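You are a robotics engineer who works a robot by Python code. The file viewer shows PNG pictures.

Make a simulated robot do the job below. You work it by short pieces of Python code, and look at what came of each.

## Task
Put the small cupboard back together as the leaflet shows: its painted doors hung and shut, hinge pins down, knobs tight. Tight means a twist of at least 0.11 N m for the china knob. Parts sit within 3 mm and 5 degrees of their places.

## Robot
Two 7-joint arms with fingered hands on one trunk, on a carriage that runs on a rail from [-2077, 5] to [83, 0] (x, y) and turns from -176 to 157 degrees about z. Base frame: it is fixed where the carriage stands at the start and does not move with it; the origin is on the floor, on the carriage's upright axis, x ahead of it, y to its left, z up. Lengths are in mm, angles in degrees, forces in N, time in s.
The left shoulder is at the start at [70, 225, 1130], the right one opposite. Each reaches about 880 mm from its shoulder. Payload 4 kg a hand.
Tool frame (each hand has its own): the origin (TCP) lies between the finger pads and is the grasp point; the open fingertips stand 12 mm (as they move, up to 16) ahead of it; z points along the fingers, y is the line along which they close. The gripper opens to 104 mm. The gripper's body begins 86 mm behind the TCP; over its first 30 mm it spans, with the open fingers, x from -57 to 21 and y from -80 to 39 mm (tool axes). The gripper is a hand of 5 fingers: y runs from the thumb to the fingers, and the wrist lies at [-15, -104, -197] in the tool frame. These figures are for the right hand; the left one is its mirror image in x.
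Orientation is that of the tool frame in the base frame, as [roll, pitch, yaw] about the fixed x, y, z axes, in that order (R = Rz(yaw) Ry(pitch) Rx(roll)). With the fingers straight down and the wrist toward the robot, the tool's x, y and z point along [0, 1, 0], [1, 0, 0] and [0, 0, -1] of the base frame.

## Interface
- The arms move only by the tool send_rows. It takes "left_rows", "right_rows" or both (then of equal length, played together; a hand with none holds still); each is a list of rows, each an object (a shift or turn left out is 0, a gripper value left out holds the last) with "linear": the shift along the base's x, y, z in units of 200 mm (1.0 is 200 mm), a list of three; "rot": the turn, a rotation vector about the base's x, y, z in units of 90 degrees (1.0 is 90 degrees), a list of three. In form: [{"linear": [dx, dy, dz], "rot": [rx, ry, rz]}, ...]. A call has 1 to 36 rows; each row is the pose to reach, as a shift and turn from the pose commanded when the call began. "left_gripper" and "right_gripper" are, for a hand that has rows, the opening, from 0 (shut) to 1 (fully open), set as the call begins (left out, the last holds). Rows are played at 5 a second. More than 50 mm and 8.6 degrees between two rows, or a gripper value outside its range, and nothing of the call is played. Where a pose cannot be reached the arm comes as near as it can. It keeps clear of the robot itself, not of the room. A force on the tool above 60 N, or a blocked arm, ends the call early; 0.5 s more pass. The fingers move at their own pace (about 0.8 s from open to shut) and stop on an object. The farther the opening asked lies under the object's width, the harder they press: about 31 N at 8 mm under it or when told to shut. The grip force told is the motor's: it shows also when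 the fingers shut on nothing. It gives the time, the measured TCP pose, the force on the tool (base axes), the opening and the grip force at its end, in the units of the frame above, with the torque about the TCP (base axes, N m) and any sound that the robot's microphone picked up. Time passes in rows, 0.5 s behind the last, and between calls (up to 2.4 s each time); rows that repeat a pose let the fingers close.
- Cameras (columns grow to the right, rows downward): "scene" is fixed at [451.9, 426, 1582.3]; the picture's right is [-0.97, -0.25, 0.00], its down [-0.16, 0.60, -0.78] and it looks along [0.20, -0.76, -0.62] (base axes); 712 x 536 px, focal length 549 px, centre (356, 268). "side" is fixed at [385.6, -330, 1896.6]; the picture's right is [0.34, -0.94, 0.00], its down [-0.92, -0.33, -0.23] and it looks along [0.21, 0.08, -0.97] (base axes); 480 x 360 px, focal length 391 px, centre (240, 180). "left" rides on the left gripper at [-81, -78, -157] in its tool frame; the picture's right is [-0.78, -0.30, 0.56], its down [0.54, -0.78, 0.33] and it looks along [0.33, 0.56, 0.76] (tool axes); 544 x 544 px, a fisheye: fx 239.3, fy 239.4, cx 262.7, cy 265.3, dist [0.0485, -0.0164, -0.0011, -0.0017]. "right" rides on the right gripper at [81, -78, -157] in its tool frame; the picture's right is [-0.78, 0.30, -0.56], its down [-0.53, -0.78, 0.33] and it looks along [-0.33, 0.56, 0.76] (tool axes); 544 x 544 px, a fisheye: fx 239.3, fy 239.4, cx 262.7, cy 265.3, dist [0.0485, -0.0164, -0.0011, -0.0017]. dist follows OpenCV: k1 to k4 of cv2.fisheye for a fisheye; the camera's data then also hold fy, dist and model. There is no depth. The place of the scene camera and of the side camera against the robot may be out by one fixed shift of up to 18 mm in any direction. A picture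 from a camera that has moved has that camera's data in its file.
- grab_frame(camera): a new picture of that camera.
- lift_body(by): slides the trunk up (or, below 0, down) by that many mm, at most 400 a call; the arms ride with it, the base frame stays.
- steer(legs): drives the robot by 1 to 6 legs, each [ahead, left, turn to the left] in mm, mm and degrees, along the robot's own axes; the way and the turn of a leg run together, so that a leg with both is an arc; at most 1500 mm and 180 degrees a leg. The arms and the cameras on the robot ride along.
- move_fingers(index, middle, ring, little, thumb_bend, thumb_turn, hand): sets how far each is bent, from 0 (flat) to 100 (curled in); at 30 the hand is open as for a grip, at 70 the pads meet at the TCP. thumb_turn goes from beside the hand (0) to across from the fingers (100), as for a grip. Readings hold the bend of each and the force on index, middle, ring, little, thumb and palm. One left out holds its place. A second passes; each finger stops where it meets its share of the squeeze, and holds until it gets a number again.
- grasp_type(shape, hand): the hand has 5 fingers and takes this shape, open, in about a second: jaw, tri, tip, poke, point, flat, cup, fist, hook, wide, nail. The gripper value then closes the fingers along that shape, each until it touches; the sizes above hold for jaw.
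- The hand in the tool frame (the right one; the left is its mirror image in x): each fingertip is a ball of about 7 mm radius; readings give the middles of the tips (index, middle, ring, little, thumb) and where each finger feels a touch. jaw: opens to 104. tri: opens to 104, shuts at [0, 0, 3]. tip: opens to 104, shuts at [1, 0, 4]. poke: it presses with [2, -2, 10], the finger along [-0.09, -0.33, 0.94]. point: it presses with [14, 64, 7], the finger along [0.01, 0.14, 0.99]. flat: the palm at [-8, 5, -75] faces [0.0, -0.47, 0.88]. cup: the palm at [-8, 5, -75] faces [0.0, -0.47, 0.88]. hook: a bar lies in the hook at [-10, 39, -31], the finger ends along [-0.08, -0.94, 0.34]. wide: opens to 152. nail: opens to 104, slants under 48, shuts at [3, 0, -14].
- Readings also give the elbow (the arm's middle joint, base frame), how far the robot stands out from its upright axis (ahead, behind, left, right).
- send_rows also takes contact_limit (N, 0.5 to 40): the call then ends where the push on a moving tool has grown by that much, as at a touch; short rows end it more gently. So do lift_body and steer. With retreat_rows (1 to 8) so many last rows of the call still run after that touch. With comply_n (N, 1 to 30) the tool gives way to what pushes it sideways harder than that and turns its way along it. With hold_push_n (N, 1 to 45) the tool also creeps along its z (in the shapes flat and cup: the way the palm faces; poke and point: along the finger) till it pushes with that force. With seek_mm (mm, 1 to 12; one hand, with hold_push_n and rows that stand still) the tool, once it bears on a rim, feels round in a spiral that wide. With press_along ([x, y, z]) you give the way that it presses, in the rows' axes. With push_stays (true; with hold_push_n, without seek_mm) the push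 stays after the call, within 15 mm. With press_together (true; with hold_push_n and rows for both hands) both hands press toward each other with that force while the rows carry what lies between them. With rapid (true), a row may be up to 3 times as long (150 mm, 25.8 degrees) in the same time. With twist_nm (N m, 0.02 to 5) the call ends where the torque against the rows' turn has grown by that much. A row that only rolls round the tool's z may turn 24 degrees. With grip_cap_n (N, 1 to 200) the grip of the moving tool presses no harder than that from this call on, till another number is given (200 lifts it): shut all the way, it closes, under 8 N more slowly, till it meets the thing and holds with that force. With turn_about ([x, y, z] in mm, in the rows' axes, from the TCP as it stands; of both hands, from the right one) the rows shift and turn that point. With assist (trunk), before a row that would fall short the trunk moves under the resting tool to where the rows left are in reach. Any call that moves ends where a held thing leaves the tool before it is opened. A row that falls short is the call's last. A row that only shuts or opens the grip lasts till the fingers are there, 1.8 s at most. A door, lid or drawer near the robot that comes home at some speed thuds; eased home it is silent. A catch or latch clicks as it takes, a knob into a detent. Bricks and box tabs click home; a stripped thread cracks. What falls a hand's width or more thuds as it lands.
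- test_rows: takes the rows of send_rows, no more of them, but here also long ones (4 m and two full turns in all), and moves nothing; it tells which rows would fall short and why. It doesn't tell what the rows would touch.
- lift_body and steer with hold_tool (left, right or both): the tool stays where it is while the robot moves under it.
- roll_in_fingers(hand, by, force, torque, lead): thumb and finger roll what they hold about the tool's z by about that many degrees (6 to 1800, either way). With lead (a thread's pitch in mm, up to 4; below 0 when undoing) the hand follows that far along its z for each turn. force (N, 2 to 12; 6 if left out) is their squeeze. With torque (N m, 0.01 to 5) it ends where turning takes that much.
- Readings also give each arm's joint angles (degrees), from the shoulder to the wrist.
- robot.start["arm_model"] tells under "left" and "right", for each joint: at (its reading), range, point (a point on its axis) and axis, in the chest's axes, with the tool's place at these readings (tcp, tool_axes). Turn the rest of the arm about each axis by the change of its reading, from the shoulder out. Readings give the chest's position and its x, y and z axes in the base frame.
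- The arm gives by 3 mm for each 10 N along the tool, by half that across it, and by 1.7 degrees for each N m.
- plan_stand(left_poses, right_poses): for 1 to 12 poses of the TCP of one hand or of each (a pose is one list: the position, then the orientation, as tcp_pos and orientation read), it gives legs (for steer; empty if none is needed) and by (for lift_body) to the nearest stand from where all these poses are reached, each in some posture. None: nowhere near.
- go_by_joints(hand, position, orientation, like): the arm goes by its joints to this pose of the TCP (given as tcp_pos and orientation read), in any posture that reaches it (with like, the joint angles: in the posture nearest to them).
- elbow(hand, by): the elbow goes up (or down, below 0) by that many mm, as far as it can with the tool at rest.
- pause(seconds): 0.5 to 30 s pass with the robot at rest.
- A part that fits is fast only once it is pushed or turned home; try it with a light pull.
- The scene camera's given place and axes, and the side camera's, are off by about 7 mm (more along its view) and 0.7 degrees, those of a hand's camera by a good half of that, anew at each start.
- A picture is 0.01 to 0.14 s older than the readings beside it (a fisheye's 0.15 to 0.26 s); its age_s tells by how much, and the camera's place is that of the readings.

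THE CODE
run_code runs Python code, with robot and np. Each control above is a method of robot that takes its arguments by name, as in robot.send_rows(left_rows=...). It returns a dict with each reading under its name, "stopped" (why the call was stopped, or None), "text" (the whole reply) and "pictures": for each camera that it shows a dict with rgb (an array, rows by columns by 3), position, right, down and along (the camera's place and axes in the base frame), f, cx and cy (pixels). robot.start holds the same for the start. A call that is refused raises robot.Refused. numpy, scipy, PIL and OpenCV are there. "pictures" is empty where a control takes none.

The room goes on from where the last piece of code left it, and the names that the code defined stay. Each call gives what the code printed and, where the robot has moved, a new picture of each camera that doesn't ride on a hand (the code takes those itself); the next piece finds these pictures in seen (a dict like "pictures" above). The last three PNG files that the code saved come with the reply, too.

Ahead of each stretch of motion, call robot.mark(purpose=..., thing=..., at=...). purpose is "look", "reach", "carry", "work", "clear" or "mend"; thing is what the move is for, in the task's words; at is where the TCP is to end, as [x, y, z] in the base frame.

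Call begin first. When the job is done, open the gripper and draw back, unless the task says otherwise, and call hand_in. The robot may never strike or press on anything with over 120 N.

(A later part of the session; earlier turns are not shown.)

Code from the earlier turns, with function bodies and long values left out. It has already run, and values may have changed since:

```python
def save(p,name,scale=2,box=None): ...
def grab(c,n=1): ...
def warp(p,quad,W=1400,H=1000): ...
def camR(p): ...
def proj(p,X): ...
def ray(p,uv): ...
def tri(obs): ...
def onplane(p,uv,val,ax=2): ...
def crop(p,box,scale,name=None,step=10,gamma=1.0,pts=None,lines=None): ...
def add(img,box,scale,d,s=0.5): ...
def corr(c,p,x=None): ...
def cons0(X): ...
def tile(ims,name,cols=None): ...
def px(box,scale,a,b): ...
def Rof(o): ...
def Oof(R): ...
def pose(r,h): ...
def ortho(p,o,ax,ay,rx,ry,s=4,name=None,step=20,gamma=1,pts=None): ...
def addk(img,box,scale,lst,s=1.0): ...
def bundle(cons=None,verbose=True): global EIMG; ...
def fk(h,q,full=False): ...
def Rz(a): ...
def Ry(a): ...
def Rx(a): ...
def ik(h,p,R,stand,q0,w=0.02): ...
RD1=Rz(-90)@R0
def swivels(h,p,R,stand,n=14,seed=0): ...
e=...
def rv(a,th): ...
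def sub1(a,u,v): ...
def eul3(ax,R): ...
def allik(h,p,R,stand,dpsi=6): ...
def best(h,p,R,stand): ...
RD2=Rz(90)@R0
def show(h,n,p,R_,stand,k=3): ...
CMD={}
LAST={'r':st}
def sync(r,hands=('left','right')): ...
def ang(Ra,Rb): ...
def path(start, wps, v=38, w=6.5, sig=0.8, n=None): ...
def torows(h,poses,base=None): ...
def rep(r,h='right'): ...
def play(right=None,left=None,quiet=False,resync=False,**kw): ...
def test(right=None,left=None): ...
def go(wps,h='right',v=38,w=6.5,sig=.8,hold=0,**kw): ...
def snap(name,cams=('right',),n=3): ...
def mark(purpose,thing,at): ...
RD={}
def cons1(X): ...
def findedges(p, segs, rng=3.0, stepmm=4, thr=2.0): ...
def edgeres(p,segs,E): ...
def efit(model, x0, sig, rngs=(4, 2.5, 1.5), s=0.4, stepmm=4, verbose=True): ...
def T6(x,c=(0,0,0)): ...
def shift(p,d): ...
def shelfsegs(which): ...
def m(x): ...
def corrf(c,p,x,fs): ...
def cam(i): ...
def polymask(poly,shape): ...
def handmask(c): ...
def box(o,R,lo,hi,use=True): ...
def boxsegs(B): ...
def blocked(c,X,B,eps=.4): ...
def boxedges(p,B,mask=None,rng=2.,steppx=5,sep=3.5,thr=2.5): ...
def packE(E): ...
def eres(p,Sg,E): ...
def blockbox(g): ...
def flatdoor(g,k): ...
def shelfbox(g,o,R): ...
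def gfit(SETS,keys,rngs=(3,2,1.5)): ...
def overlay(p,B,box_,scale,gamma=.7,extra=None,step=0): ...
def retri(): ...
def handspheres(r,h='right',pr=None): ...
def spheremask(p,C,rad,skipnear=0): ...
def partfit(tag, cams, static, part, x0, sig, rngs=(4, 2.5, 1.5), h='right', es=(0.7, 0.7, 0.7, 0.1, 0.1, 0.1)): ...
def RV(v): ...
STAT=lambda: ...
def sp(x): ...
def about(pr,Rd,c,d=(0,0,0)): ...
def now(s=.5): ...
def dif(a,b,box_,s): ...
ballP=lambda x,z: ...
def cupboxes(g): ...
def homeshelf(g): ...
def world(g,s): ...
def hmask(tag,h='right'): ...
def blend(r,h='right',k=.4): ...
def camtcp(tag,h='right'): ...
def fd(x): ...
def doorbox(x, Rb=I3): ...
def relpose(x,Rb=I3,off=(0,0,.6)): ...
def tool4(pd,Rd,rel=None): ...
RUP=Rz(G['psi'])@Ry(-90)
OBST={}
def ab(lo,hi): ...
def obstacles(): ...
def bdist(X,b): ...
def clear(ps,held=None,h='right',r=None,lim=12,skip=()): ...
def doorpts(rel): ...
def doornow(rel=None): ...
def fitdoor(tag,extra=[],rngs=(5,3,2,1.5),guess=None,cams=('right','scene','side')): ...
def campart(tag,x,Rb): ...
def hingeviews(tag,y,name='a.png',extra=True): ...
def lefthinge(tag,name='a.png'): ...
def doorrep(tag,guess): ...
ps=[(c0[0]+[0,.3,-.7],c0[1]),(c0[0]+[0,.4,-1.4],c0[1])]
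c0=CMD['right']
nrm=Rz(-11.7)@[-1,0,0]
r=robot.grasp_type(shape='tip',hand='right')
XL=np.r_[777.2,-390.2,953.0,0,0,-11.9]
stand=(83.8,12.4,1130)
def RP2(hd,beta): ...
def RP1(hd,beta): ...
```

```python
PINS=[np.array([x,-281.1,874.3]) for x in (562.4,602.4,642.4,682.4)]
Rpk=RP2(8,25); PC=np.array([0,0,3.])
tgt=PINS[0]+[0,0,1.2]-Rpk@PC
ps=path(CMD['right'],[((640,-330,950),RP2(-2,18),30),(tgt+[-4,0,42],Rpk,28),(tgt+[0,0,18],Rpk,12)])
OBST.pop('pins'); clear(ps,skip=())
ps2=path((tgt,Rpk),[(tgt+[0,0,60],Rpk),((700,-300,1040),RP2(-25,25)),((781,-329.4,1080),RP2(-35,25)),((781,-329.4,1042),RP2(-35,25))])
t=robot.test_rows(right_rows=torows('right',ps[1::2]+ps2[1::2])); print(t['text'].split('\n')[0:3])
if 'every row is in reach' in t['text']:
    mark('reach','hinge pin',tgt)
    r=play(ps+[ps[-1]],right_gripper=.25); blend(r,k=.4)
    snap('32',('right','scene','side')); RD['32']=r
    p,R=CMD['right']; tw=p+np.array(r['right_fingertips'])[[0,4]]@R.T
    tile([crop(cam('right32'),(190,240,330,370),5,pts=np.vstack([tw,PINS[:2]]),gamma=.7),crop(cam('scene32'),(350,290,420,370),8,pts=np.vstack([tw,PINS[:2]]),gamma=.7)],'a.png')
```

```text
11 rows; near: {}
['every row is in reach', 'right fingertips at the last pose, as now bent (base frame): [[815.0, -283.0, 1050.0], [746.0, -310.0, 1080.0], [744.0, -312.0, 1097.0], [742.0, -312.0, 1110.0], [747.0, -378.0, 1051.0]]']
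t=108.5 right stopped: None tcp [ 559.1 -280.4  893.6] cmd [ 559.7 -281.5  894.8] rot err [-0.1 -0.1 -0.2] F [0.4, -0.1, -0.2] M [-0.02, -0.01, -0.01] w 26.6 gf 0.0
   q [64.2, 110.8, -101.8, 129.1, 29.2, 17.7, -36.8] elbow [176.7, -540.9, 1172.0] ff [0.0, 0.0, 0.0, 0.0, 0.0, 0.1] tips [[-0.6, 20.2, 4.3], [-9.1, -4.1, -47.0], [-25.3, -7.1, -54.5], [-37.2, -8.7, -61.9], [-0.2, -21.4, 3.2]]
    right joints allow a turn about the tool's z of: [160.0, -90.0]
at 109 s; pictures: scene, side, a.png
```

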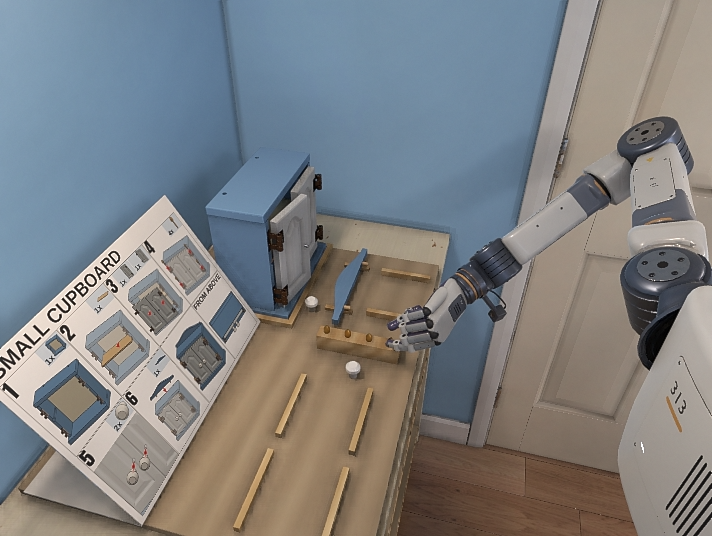

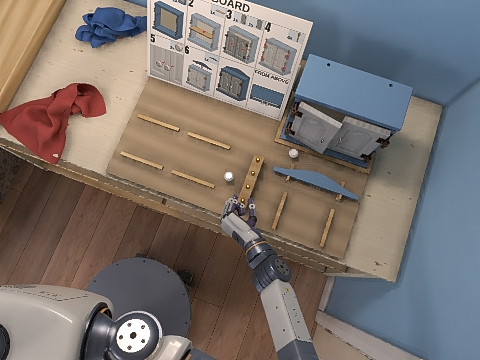

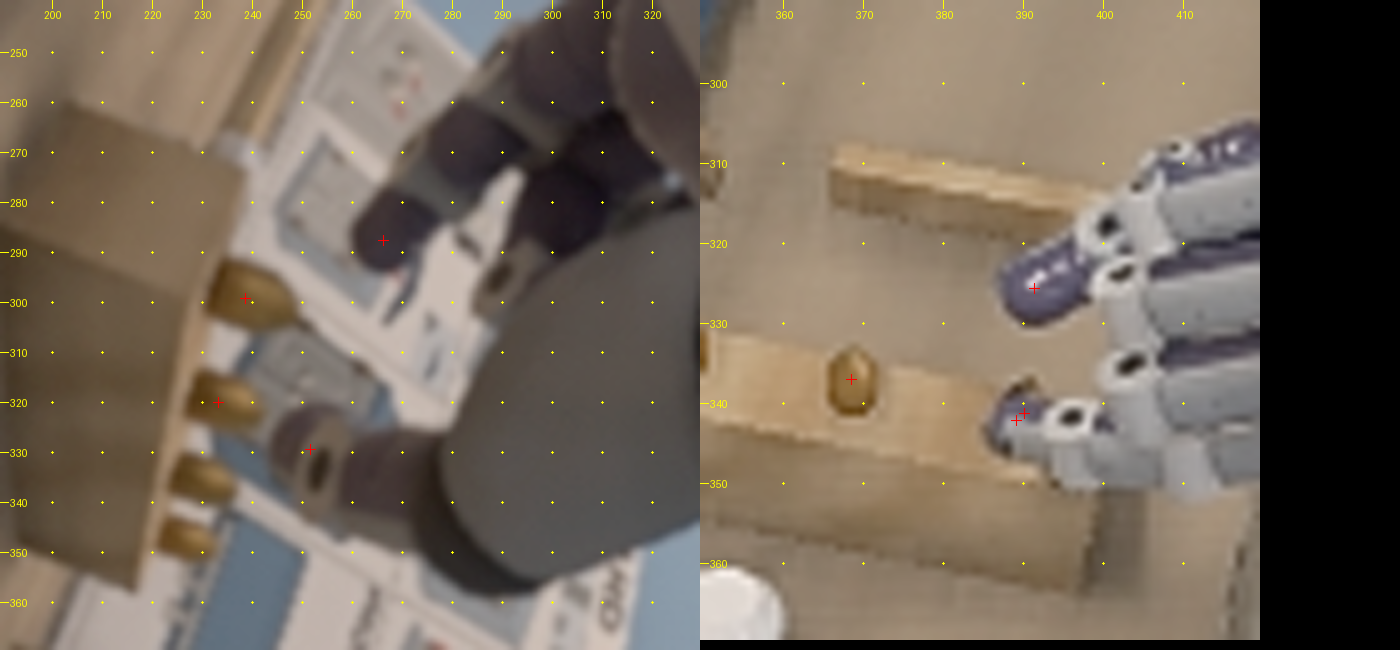

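```python
PC=np.array([-.3,-.3,3.7])
tgt=np.array([562.4,-281.1,874.4])-Rpk@PC
go([(tgt,Rpk)],v=7,right_gripper=.2,quiet=True)
r=play([CMD['right']]*4,right_gripper=0,grip_cap_n=9)
snap('33',('right',)); RD['33']=r
mark('carry','hinge pin',[779,-328,1043])
r=go([(tgt+[0,0,5],Rpk,3),(tgt+[0,0,44],Rpk,9)],hold=1)
snap('34',('right','scene')); RD['34']=r
tile([crop(cam('right33'),(190,255,310,355),5,gamma=.6),crop(cam('right34'),(190,255,310,355),5,gamma=.6),crop(cam('scene34'),(365,295,415,355),8,gamma=.7)],'a.png')
```

```text
t=111.1 right stopped: None tcp [ 560.2 -281.5  876.5] cmd [ 558.9 -281.3  875.7] rot err [-0.1 -0.1 -0.2] F [1.2, -1.0, 2.5] M [0.05, -0.01, -0.02] w 9.5 gf 6.4
   q [67.7, 109.1, -107.6, 127.5, 31.6, 18.3, -41.4] elbow [182.2, -544.4, 1161.2] ff [6.1, 0.1, 0.1, 0.0, 5.9, 0.0] tips [[1.3, 10.8, 3.9], [-8.6, -2.9, -53.2], [-24.5, -7.4, -60.0], [-35.8, -6.7, -66.5], [-0.6, -10.8, 2.9]]
    right_touch: [[2.9, 9.1, 5.9], -, -, -, [0.1, -6.3, 3.4]] | right joints allow a turn about the tool's z of: [180.0, -100.0]
t=113.0 right stopped: None tcp [ 558.5 -281.2  920.8] cmd [ 558.9 -281.3  919.7] rot err [-0.2 -0.1 -0.2] F [-1.0, 1.0, -0.6] M [0.02, -0.01, -0.01] w 9.9 gf 3.9
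   q [59.2, 113.6, -93.7, 131.4, 26.8, 17.5, -30.6] elbow [166.3, -537.8, 1188.5] ff [3.2, 0.0, 0.0, 0.0, 3.2, 0.1] tips [[1.1, 11.2, 3.1], [-8.0, -3.6, -56.6], [-24.4, -4.7, -62.7], [-36.5, -6.5, -67.9], [0.1, -11.0, 3.4]]
    right_touch: [[1.0, 6.9, 3.1], -, -, -, [0.1, -4.6, 2.6]] | right joints allow a turn about the tool's z of: [140.0, -80.0]
at 113 s; pictures: scene, side, a.png
```

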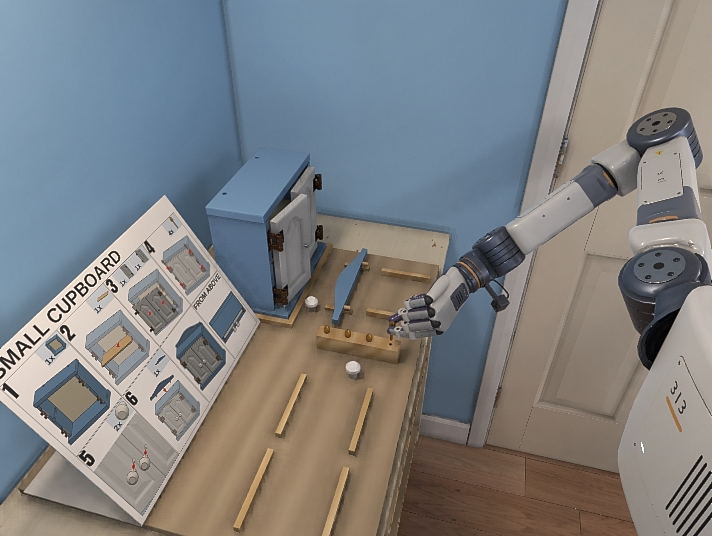

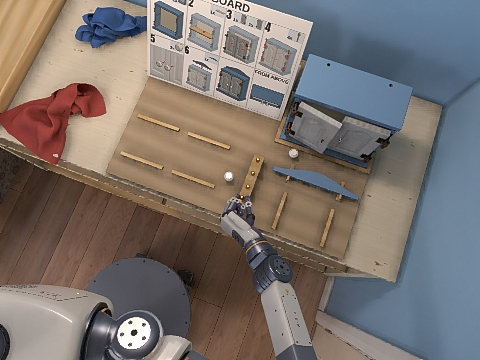

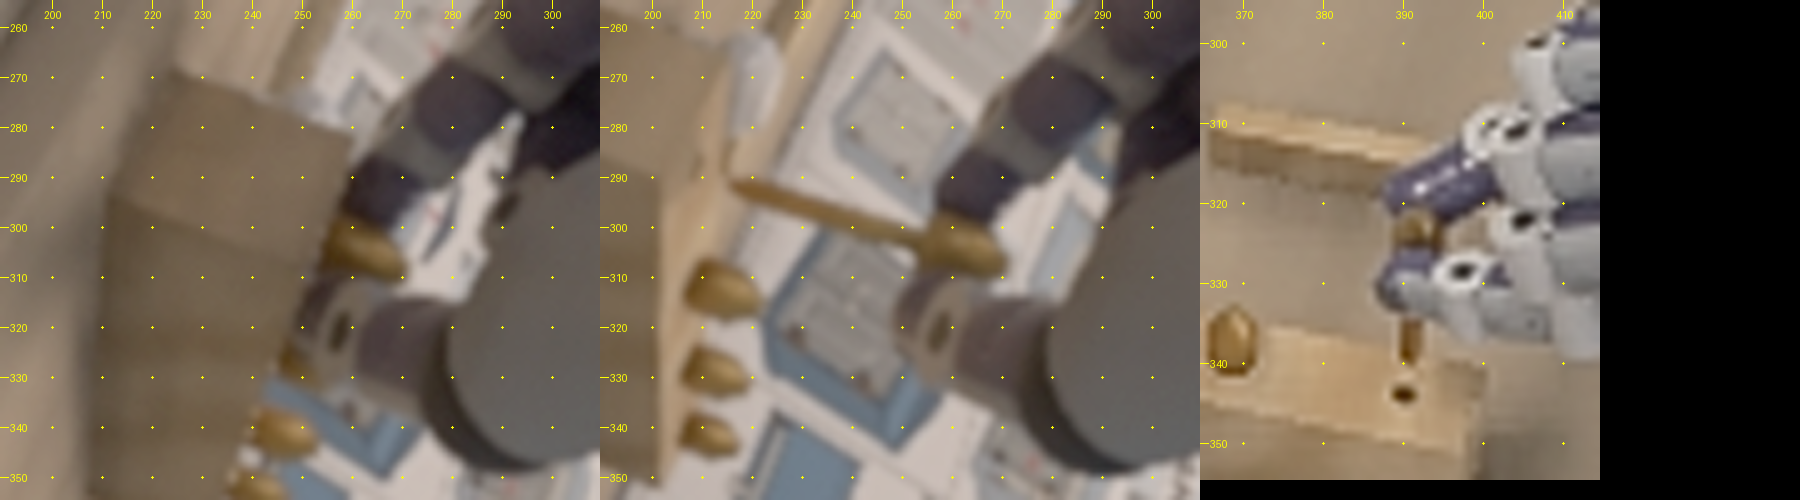

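```python
def pinfit(tag,guess_head,cams=('right','scene')):
    pass
c=cam('right34'); s=cam('scene34')
tipw,e1=tri([(c,(214.8,291.0)),(s,(391.2,340.6))]); headw,e2=tri([(c,(260.8,304.3)),(s,(391.4,323.3))]); print(tipw,e1,headw,e2)
p,R=CMD['right']; print('tool',R.T@(tipw-p),R.T@(headw-p),'dir',(tipw-headw))
RLU=RP2(-35,25)
tipT=Rpk.T@np.array([-1.2,0,-38.5])+PC
def tcp4tip(X,R,t=None): return np.array(X,float)-R@(tipT if t is None else t)
HLU=np.array([781.2,-329.4,1034.3])
ps=path(CMD['right'],[((600,-285,985),RP2(0,25),28),((715,-305,1075),RP2(-27,25)),(tcp4tip(HLU+[-8,4,22],RLU),RLU,24),(tcp4tip(HLU+[0,0,7],RLU),RLU,9)])
clear(ps,np.array([tipT]))
r=play(ps+[ps[-1]],right_gripper=0,grip_cap_n=8); blend(r,k=.3)
snap('35',('right','scene','side')); RD['35']=r
def vview(c,X,w=14,z0=-14,z1=56,s=9,gamma=.6,pts=None):
    v=np.array(X)-c['position']; v[2]=0; v/=np.linalg.norm(v); ax=np.array([v[1],-v[0],0])
    return ortho(c,X,ax,(0,0,-1),(-w,w),(-z1,-z0),s,step=5,gamma=gamma,pts=pts),ax
def pinviews(tag,X,cams=('right','scene','side'),name='a.png',**kw):
    o=[vview(cam(c+tag),X,**kw) for c in cams]; tile([a for a,b in o],name); print('right axes',[b[:2].round(2).tolist() for a,b in o]); return [b for a,b in o]
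axs=pinviews('35',HLU)
```

```text
[ 561.35 -281.54  878.18] [[-0.16 -0.44]
 [-0.32 -0.93]] [ 561.61 -278.27  919.34] [[0.19 0.42]
 [0.18 0.93]]
tool [36.62 -0.59 19.7 ] [-0.99  2.61  2.95] dir [ -0.26  -3.28 -41.16]
14 rows; near: {('held', 'cup9'): (4.7, 13, 0), ('hand', 'cup0'): (8.5, 13, 17), ('held', 'ldoor'): (10.7, 13, 0)}
t=116.1 right stopped: None tcp [ 780.3 -328.5 1082.4] cmd [ 779.4 -328.  1081.1] rot err [0.2 0.  0.2] F [-0.3, -0.3, -0.2] M [0.02, -0.01, 0.02] w 8.5 gf 3.6
   q [52.8, 78.1, -39.6, 112.9, 40.1, -51.7, -24.1] elbow [343.1, -512.3, 1092.3] ff [2.9, 0.0, 0.0, 0.0, 2.9, 0.0] tips [[1.1, 11.2, 3.1], [-8.3, -3.5, -54.9], [-25.2, -5.6, -61.7], [-36.2, -5.7, -68.4], [0.1, -11.0, 3.4]]
    right_touch: [[0.8, 6.4, 2.5], -, -, -, [-0.5, -5.0, 3.8]] | right joints allow a turn about the tool's z of: [280.0, -200.0]
right axes [[-0.19, -0.98], [-0.92, -0.4], [0.02, -1.0]]
at 116 s; pictures: scene, side, a.png
```

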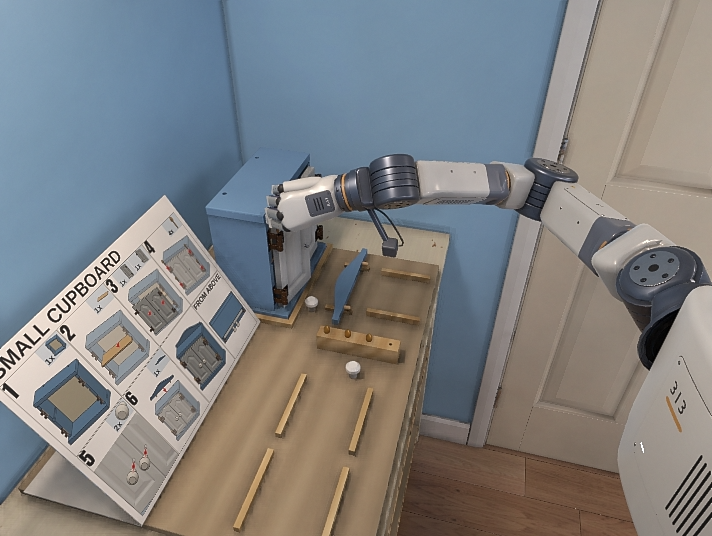

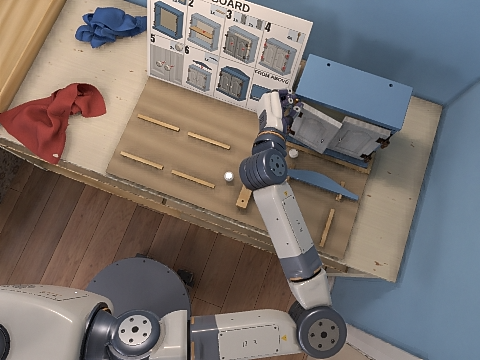

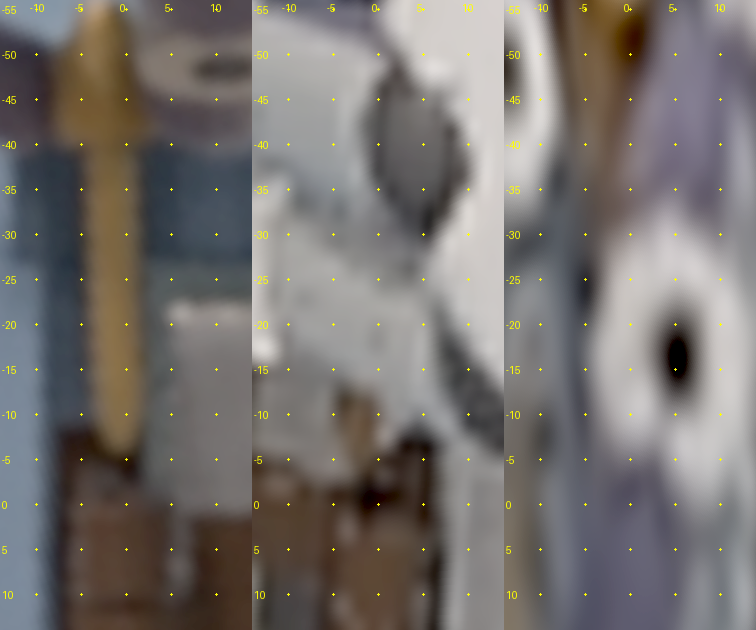

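```python
mark('work','hinge pin',CMD['right'][0]+[-4,0,-39])
a=about(CMD['right'],RV([1.3,-3.2,0]),HLU+[1.7,-.6,5.3],(-1.7,.6,-2))
ps=[a,a]+[(a[0]+[0,0,-z],a[1]) for z in (2.5,5,8,11,14,17,20)]
r=play(ps+[ps[-1]],contact_limit=3)
snap('36',('right','scene','side')); RD['36']=r
axs=pinviews('36',HLU,z0=-36,z1=40,w=16)
```

```text
t=118.3 right stopped: None tcp [ 775.6 -328.1 1059.5] cmd [ 775.6 -328.5 1059.3] rot err [-0.2 -0.1 -0.1] F [1.4, 0.9, 0.6] M [0.01, 0.0, 0.01] w 8.4 gf 4.0
   q [46.6, 80.9, -40.1, 115.2, 30.8, -45.6, -14.2] elbow [325.1, -521.7, 1094.4] ff [3.2, 0.0, 0.0, 0.0, 2.8, 0.0] tips [[1.1, 11.2, 3.1], [-8.3, -3.5, -54.9], [-25.2, -5.6, -61.7], [-36.2, -5.7, -68.4], [0.1, -11.0, 3.4]]
    right_touch: [[1.0, 7.4, 2.4], -, -, -, [-0.4, -5.0, 3.7]] | right joints allow a turn about the tool's z of: [280.0, -200.0]
right axes [[-0.19, -0.98], [-0.92, -0.4], [0.02, -1.0]]
at 118 s; pictures: scene, side, a.png
```

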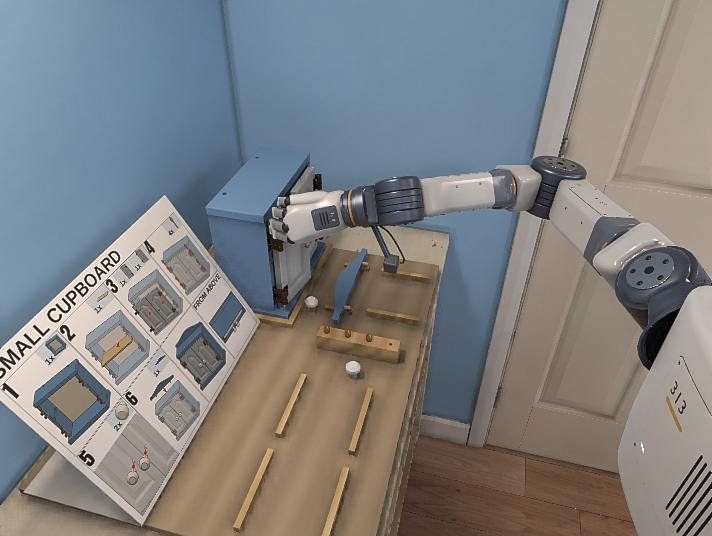

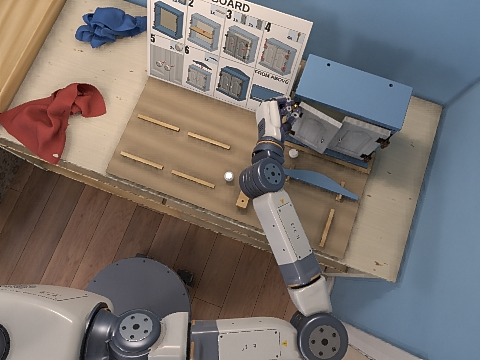

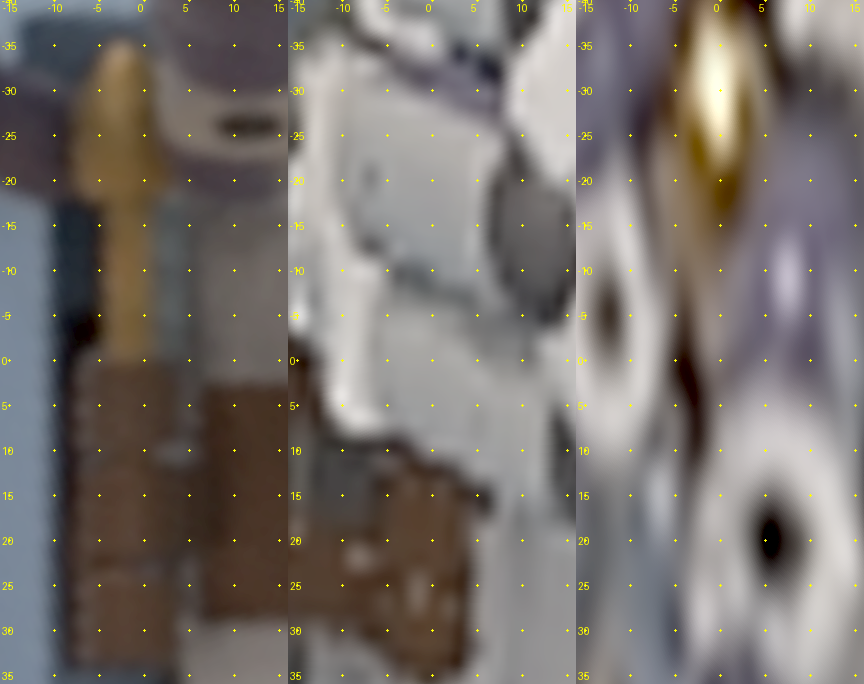

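```python
c0=CMD['right']
ps=[(c0[0]+[.7,.2,-z],c0[1]) for z in (3,6.5,10,13,15.5,17.5,19,20)]
r=play(ps+[ps[-1]],contact_limit=3.2)
snap('37',('right','scene','side')); RD['37']=r
axs=pinviews('37',HLU,cams=('right','side'),z0=-40,z1=25,w=18)
```

```text
t=121.1 right stopped: stopped in row 9 (right hand): the force on the tool changed by as much as was asked; the commanded pose now lies on the row's line, as far along as the tool got tcp [ 776.5 -328.5 1042.1] cmd [ 776.5 -328.5 1042.1] rot err [0. 0. 0.] F [1.7, -0.6, 2.7] M [0.03, 0.0, -0.02] w 9.3 gf 7.6
   q [44.1, 81.0, -40.7, 115.1, 27.1, -43.8, -11.1] elbow [325.2, -521.5, 1094.3] ff [7.3, 0.0, 0.1, 0.0, 6.5, 0.1] tips [[0.9, 10.6, 3.9], [-8.1, -3.0, -57.7], [-25.3, -4.1, -65.1], [-36.7, -5.3, -70.0], [-0.9, -9.5, 2.7]]
    right_touch: [[0.7, 6.6, 3.1], -, -, -, [-0.5, -5.1, 2.8]] | right joints allow a turn about the tool's z of: [280.0, -210.0] | stopped in row 9 (right hand): the force on the tool changed by as much as was asked; the commanded pose now lies on the row's line, as far along as the tool got
right axes [[-0.18, -0.98], [0.02, -1.0]]
at 121 s; pictures: scene, side, a.png
```

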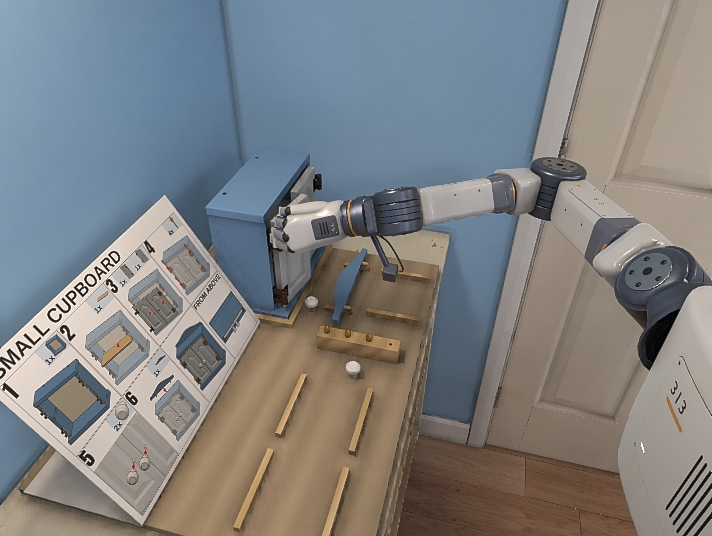

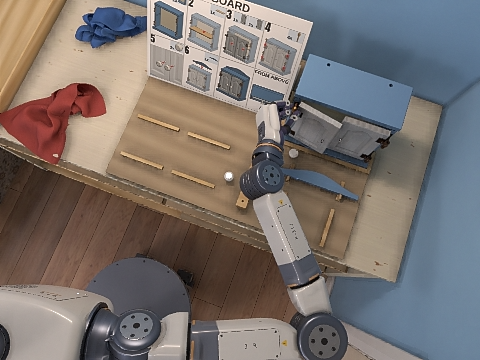

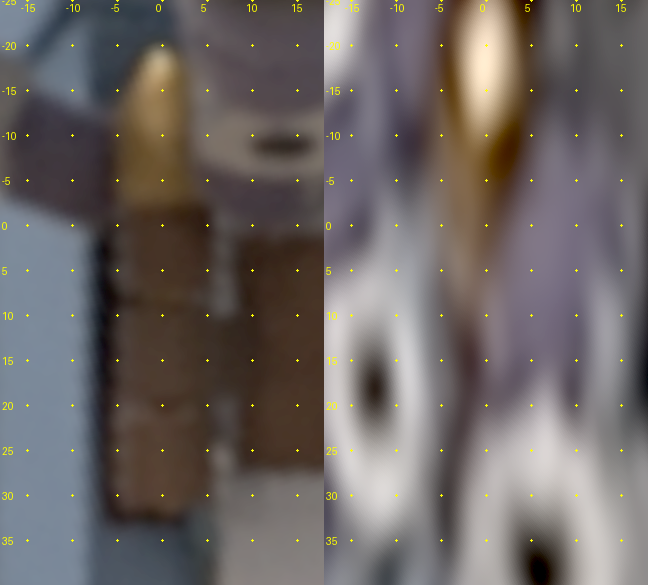

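```python
def release_pin(h='right',op=.22,back=30):
    c0=CMD['right']; play([c0]*2,right_gripper=op,quiet=True)
    z=c0[1][:,2]; return [(c0[0]-z*6,c0[1],4),(c0[0]-z*back+[0,0,4],c0[1],16)]
mark('clear','hinge pin',CMD['right'][0]+[-25,17,15])
w0=release_pin()
Rpk=RP2(0,25); tgt=np.array([603.1,-281.5,875.0])-Rpk@PC
mark('reach','hinge pin',tgt)
ps=path(CMD['right'],w0+[((660,-295,990),RP2(-12,25),36),(tgt+[-3,0,45],Rpk,28),(tgt+[0,0,14],Rpk,12),(tgt,Rpk,6)])
clear(ps)
r=play(ps+[ps[-1]]); blend(r,k=.3)
snap('38',('right','scene')); RD['38']=r
p,R=CMD['right']; tw=p+np.array(r['right_fingertips'])[[0,4]]@R.T
tile([crop(cam('right38'),(220,265,300,345),6,pts=np.vstack([tw,PINS[1:2]]),gamma=.6),crop(cam('scene38'),(345,315,405,375),8,pts=np.vstack([tw,PINS[1:2]]),gamma=.7),crop(cam('scene38'),(255,215,305,265),9,gamma=.7)],'a.png')
```

```text
17 rows; near: {('hand', 'cup1'): (8.9, 0, 17), ('hand', 'cup9'): (2.5, 0, 17), ('hand', 'ldoor'): (11.5, 0, 83), ('hand', 'block'): (0.5, 16, 17)}
t=126.3 right stopped: None tcp [ 602.6 -281.6  876.5] cmd [ 599.6 -281.2  876.3] rot err [ 0.1 -0.  -0.1] F [1.6, 0.5, -0.3] M [-0.01, -0.02, -0.03] w 24.9 gf 0.0
   q [106.7, 110.1, -135.7, 126.6, -21.4, 4.3, 11.9] elbow [173.8, -542.0, 1090.0] ff [0.4, 0.0, 0.1, 0.0, 0.2, 0.0] tips [[0.4, 17.1, 3.9], [-8.7, -4.0, -47.4], [-24.9, -6.5, -55.0], [-37.0, -8.1, -62.0], [0.3, -18.7, 3.2]]
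    right_touch: [[3.8, 14.3, 5.7], -, -, -, -] | right joints allow a turn about the tool's z of: [10.0, 0.0]
at 126 s; pictures: scene, side, a.png
```

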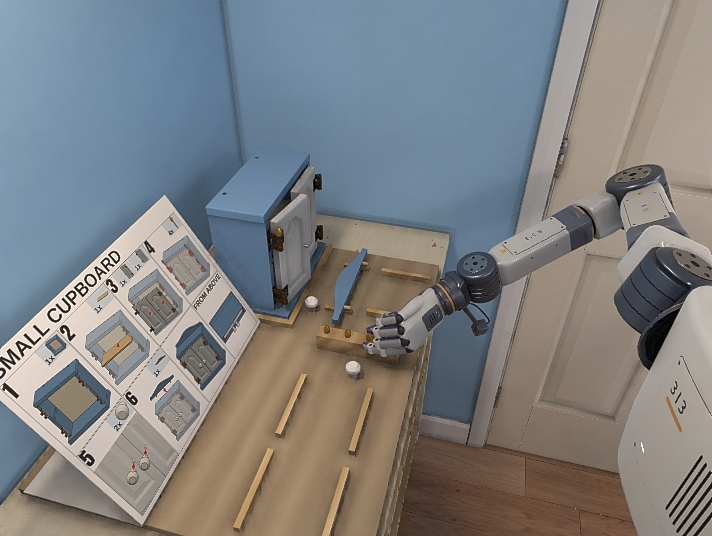

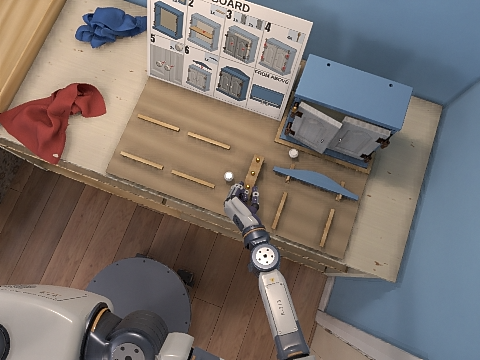

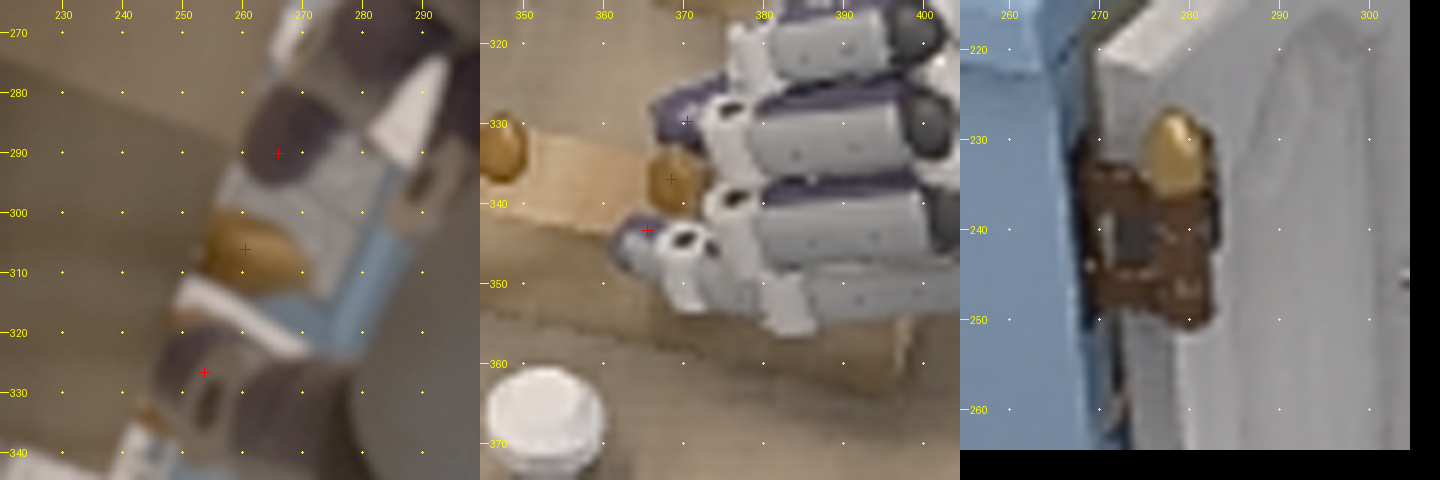

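```python
print(camtcp('38'),CMD['right'][0])
c=cam('right38'); s=cam('scene38'); d=cam('side38')
ix,e=tri([(c,(267,287.5)),(s,(363.9,345.0))]); th,e2=tri([(c,(253.5,326.5)),(s,(369.7,329.2))]); pn,e3=tri([(c,(260.8,306.3)),(s,(368.7,337.4))])
print(ix,th,pn,e.round(1).tolist(),e2.round(1).tolist(),e3.round(1).tolist(),'mid-pin',(ix+th)/2-pn)
ortho(d,(0,0,875),(0,-1,0),(-1,0,0),(245,320),(-655,-570),8,'a.png',step=10)
```

```text
[ 600.37 -280.61  875.09] [ 600.51 -281.32  876.35]
Traceback (most recent call last):
  File "code76", line 3, in <module>
    c=cam('right38'); s=cam('scene38'); d=cam('side38')
                                          ~~~^^^^^^^^^^
  File "code27", line 8, in cam
    c,p=IMG[i]; return corrf(c,p,CORR[c]+EIMG.get(i,0),FS[c])
        ~~~^^^
KeyError: 'side38'
at 126 s; pictures: none, as the robot has not moved
```

```python
snap('38',('side',)); c=cam('right38'); s=cam('scene38'); d=cam('side38')
ix,e=tri([(c,(267,287.5)),(s,(363.9,345.0))]); th,e2=tri([(c,(253.5,326.5)),(s,(369.7,329.2))]); pn,e3=tri([(c,(260.8,306.3)),(s,(368.7,337.4))])
print(ix,th,pn,e.round(1).tolist(),e2.round(1).tolist(),e3.round(1).tolist(),'mid-pin',(ix+th)/2-pn)
ortho(d,(0,0,875),(0,-1,0),(-1,0,0),(245,320),(-655,-570),7,'a.png',step=10)
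```

```text
[ 605.9  -260.06  874.41] [ 604.63 -299.58  874.66] [ 602.16 -281.12  874.51] [[-0.0, -0.1], [-0.0, -0.2]] [[0.1, 0.2], [0.0, 0.6]] [[-0.1, -0.2], [-0.0, -0.4]] mid-pin [3.1  1.3  0.03]
at 126 s; pictures: a.png
```

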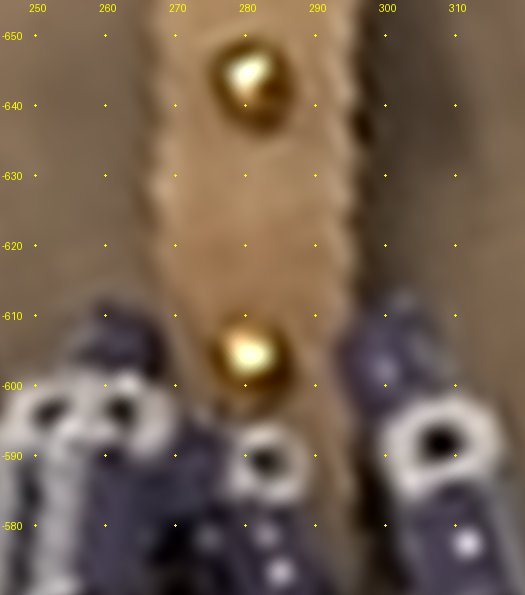

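```python
c0=CMD['right']; a=(c0[0]+[-2.2,-.7,.7],c0[1])
play([a]*2,quiet=True)
r=play([a]*4,right_gripper=0,grip_cap_n=9)
mark('carry','hinge pin',[778,-328,915])
r=go([(a[0]+[0,0,5],None,3),(a[0]+[0,0,48],None,9)],hold=1,quiet=True); rep(r); blend(r,k=.2)
snap('39',('right','scene','side')); RD['39']=r
p,R=CMD['right']; X=p+R@PC-[0,0,38.5]; print(X)
axs=pinviews('39',X,z0=-14,z1=52)
```

```text
t=128.6 right stopped: None tcp [ 597.4 -281.7  876.4] cmd [ 598.3 -282.   877.1] rot err [ 0.2 -0.   0.1] F [-0.2, 0.8, 2.8] M [0.07, -0.03, 0.02] w 13.6 gf 9.2
   q [106.1, 110.6, -135.1, 127.0, -21.5, 4.5, 12.0] elbow [169.1, -543.1, 1088.3] ff [8.1, 0.1, 0.0, 0.0, 6.8, 0.1] tips [[1.3, 12.0, 3.7], [-9.0, -4.6, -55.2], [-24.7, -6.8, -62.5], [-36.4, -7.0, -67.6], [0.2, -11.3, 1.8]]
    right_touch: [[3.0, 11.3, 9.0], -, -, -, [0.9, -6.0, 3.8]] | right joints allow a turn about the tool's z of: [10.0, -10.0]
t=130.7 right stopped: None tcp [ 597.  -281.2  923.7] cmd [ 598.3 -282.   925.1] rot err [ 0.1  0.1 -0.1] F [0.1, 0.9, -0.7] M [0.03, -0.03, -0.01] w 11.7 gf 3.8
   q [85.8, 110.1, -110.9, 131.1, -20.3, 3.9, 18.8] elbow [171.8, -544.7, 1131.2] ff [2.3, 0.1, 0.0, 0.0, 2.3, 0.0] tips [[0.9, 10.9, 4.3], [-8.2, -3.2, -56.0], [-25.1, -4.6, -63.7], [-35.5, -6.1, -69.1], [0.0, -11.6, 1.6]]
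    right_touch: [[0.6, 6.3, 3.8], -, -, -, [0.5, -5.5, 3.1]] | right joints allow a turn about the tool's z of: [30.0, 0.0]
[ 601.53 -282.16  884.99]
right axes [[0.4, -0.91], [-0.98, -0.21], [0.25, -0.97]]
at 131 s; pictures: scene, side, a.png
```

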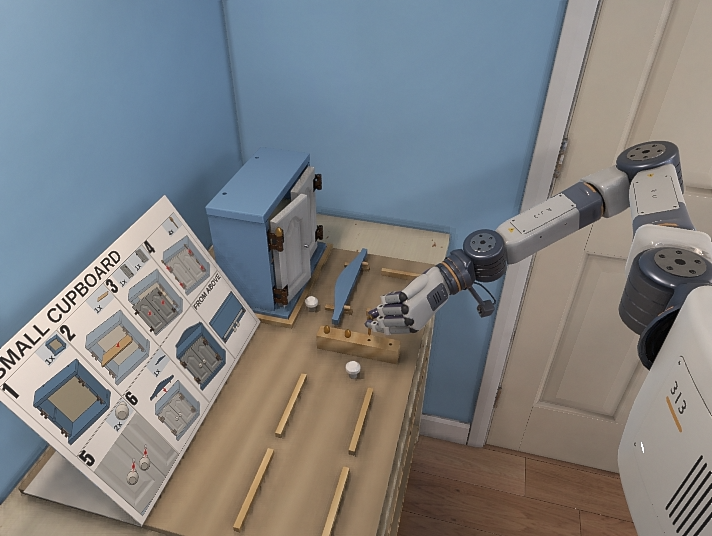

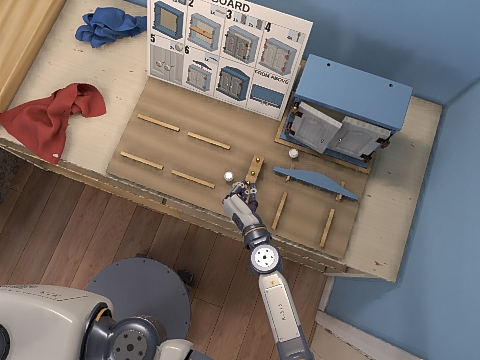

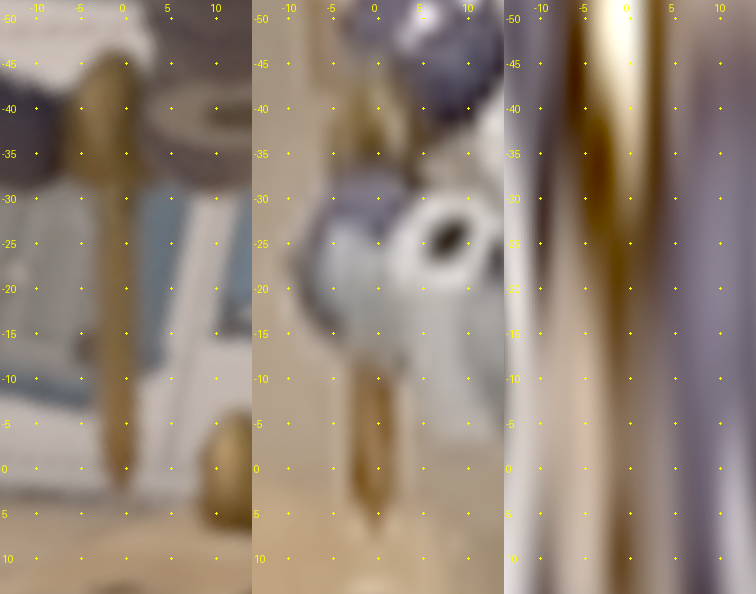

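```python
p,R=CMD['right']; tipT=R.T@(X+[.2,.8,-3]-p)
HLL=np.array([781.2,-329.4,906.5]); RLL=RP2(-35,23.5)
ps=path(CMD['right'],[((615,-283,955),RP2(-3,25),20),((710,-295,966),RP2(-30,24),30),(tcp4tip(HLL+[-14,9,13],RLL),RLL,20),(tcp4tip(HLL+[0,0,6],RLL),RLL,7)])
OBST['pins']=ab((635,-288,866),(690,-274,883))
clear(ps,np.array([tipT]))
t=robot.test_rows(right_rows=torows('right',ps+[(ps[-1][0]-[0,0,40],RLL)])); print(t['text'].split('\n')[0])
if 'every row is in reach' in t['text']:
    r=play(ps+[ps[-1]]*2,right_gripper=0,grip_cap_n=8); blend(r,k=.3)
    snap('40',('right','scene','side')); RD['40']=r
    axs=pinviews('40',HLL,cams=('right','scene'),z0=-20,z1=56)
```

```text
14 rows; near: {('held', 'cup8'): (3.5, 13, 0), ('hand', 'cup1'): (9.3, 13, 17), ('hand', 'ldoor'): (8.5, 13, 83), ('held', 'ldoor'): (10.7, 13, 0)}
every row is in reach
t=134.0 right stopped: None tcp [ 776.2 -327.7  955.4] cmd [ 777.  -327.   955.2] rot err [-0.1 -0.2  0.2] F [0.7, -0.8, 0.3] M [-0.02, -0.03, -0.03] w 7.8 gf 3.3
   q [54.8, 80.8, -66.7, 112.8, 9.1, -39.3, 5.4] elbow [331.1, -516.7, 1095.5] ff [3.2, 0.0, 0.1, 0.0, 2.9, 0.0] tips [[0.9, 10.9, 4.3], [-8.1, -2.8, -55.0], [-25.3, -5.0, -63.0], [-36.6, -7.1, -68.1], [-0.1, -11.8, 3.0]]
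    right_touch: [[0.9, 5.4, 4.4], -, -, -, [-1.8, -6.5, 4.0]] | right joints allow a turn about the tool's z of: [270.0, -210.0]
right axes [[-0.18, -0.98], [-0.92, -0.4]]
at 134 s; pictures: scene, side, a.png
```

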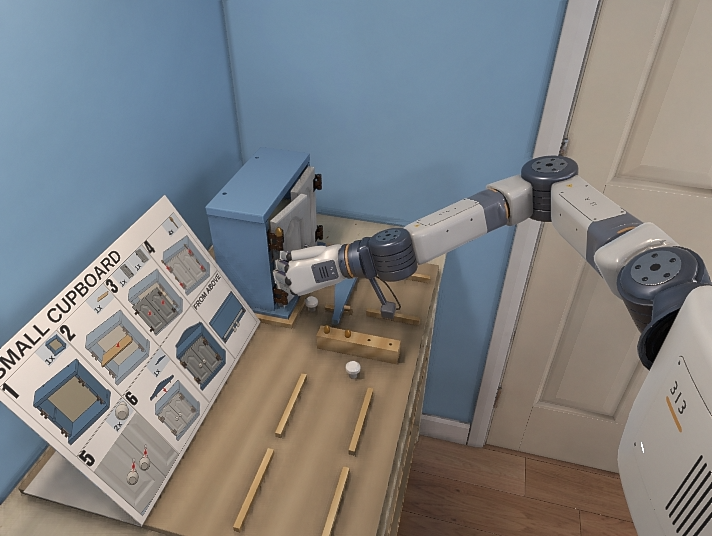

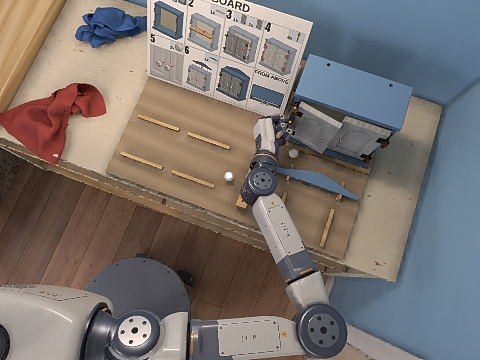

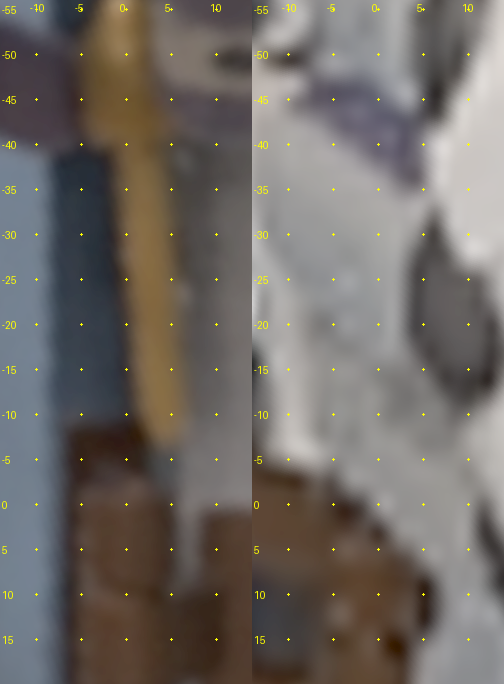

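```python
mark('work','hinge pin',CMD['right'][0]+[0,0,-39])
c0=CMD['right']; T=HLL+[-2.2,-3.6,5]
a0=about(c0,RV([3.1,-1.0,0]),T,(1.1,1.8,0)); a=about(c0,RV([6.2,-2.0,0]),T,(2.2,3.6,-1))
ps=[a0,a,a]+[(a[0]+[0,0,-z],a[1]) for z in (2,4,6,8,10)]
r=play(ps+[ps[-1]],contact_limit=3)
snap('41',('right','scene')); RD['41']=r
axs=pinviews('41',HLL,cams=('right','scene'),z0=-30,z1=46)
```

```text
t=136.3 right stopped: None tcp [ 778.1 -327.7  944.5] cmd [ 777.4 -328.4  944.5] rot err [-0.3  0.   0.1] F [0.0, 1.2, 0.6] M [0.03, -0.02, -0.04] w 4.6 gf 3.5
   q [51.1, 81.5, -65.5, 111.8, 2.2, -35.0, 16.9] elbow [328.3, -518.5, 1096.0] ff [1.4, 0.0, 0.1, 0.0, 0.0, 0.1] tips [[0.8, 5.4, 3.1], [-8.1, -2.8, -55.0], [-24.4, -4.9, -61.8], [-36.6, -7.1, -68.1], [1.2, -7.1, 2.3]]
    right_touch: [[-1.5, 2.1, 5.0], -, -, -, -] | right joints allow a turn about the tool's z of: [270.0, -220.0]
right axes [[-0.19, -0.98], [-0.92, -0.4]]
at 136 s; pictures: scene, side, a.png
```

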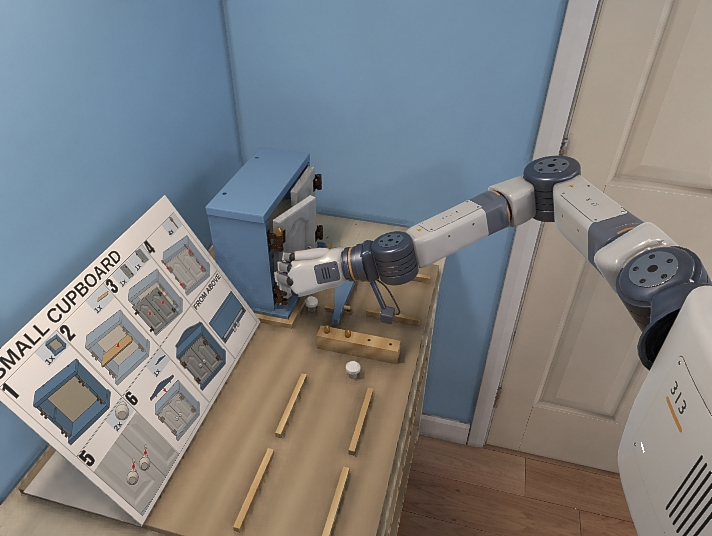

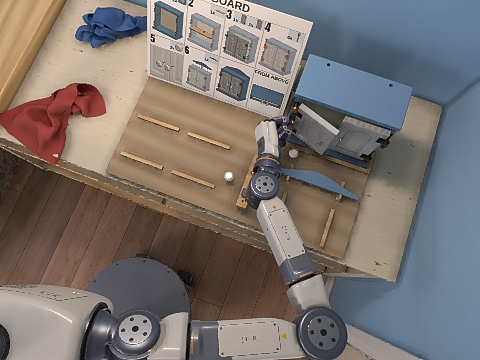

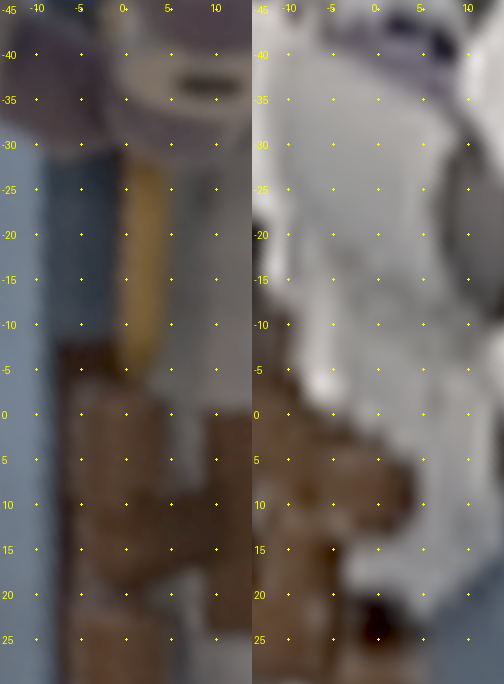

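```python
snap('41',('side',))
tile([crop(cam('right41'),(170,230,370,400),4,gamma=.6,step=20),crop(cam('side41'),(275,90,365,165),8,gamma=.7)],'a.png')
crop(cam('scene41'),(255,180,335,325),8,'b.png',gamma=.7)
```

```text
at 136 s; pictures: a.png, b.png
```

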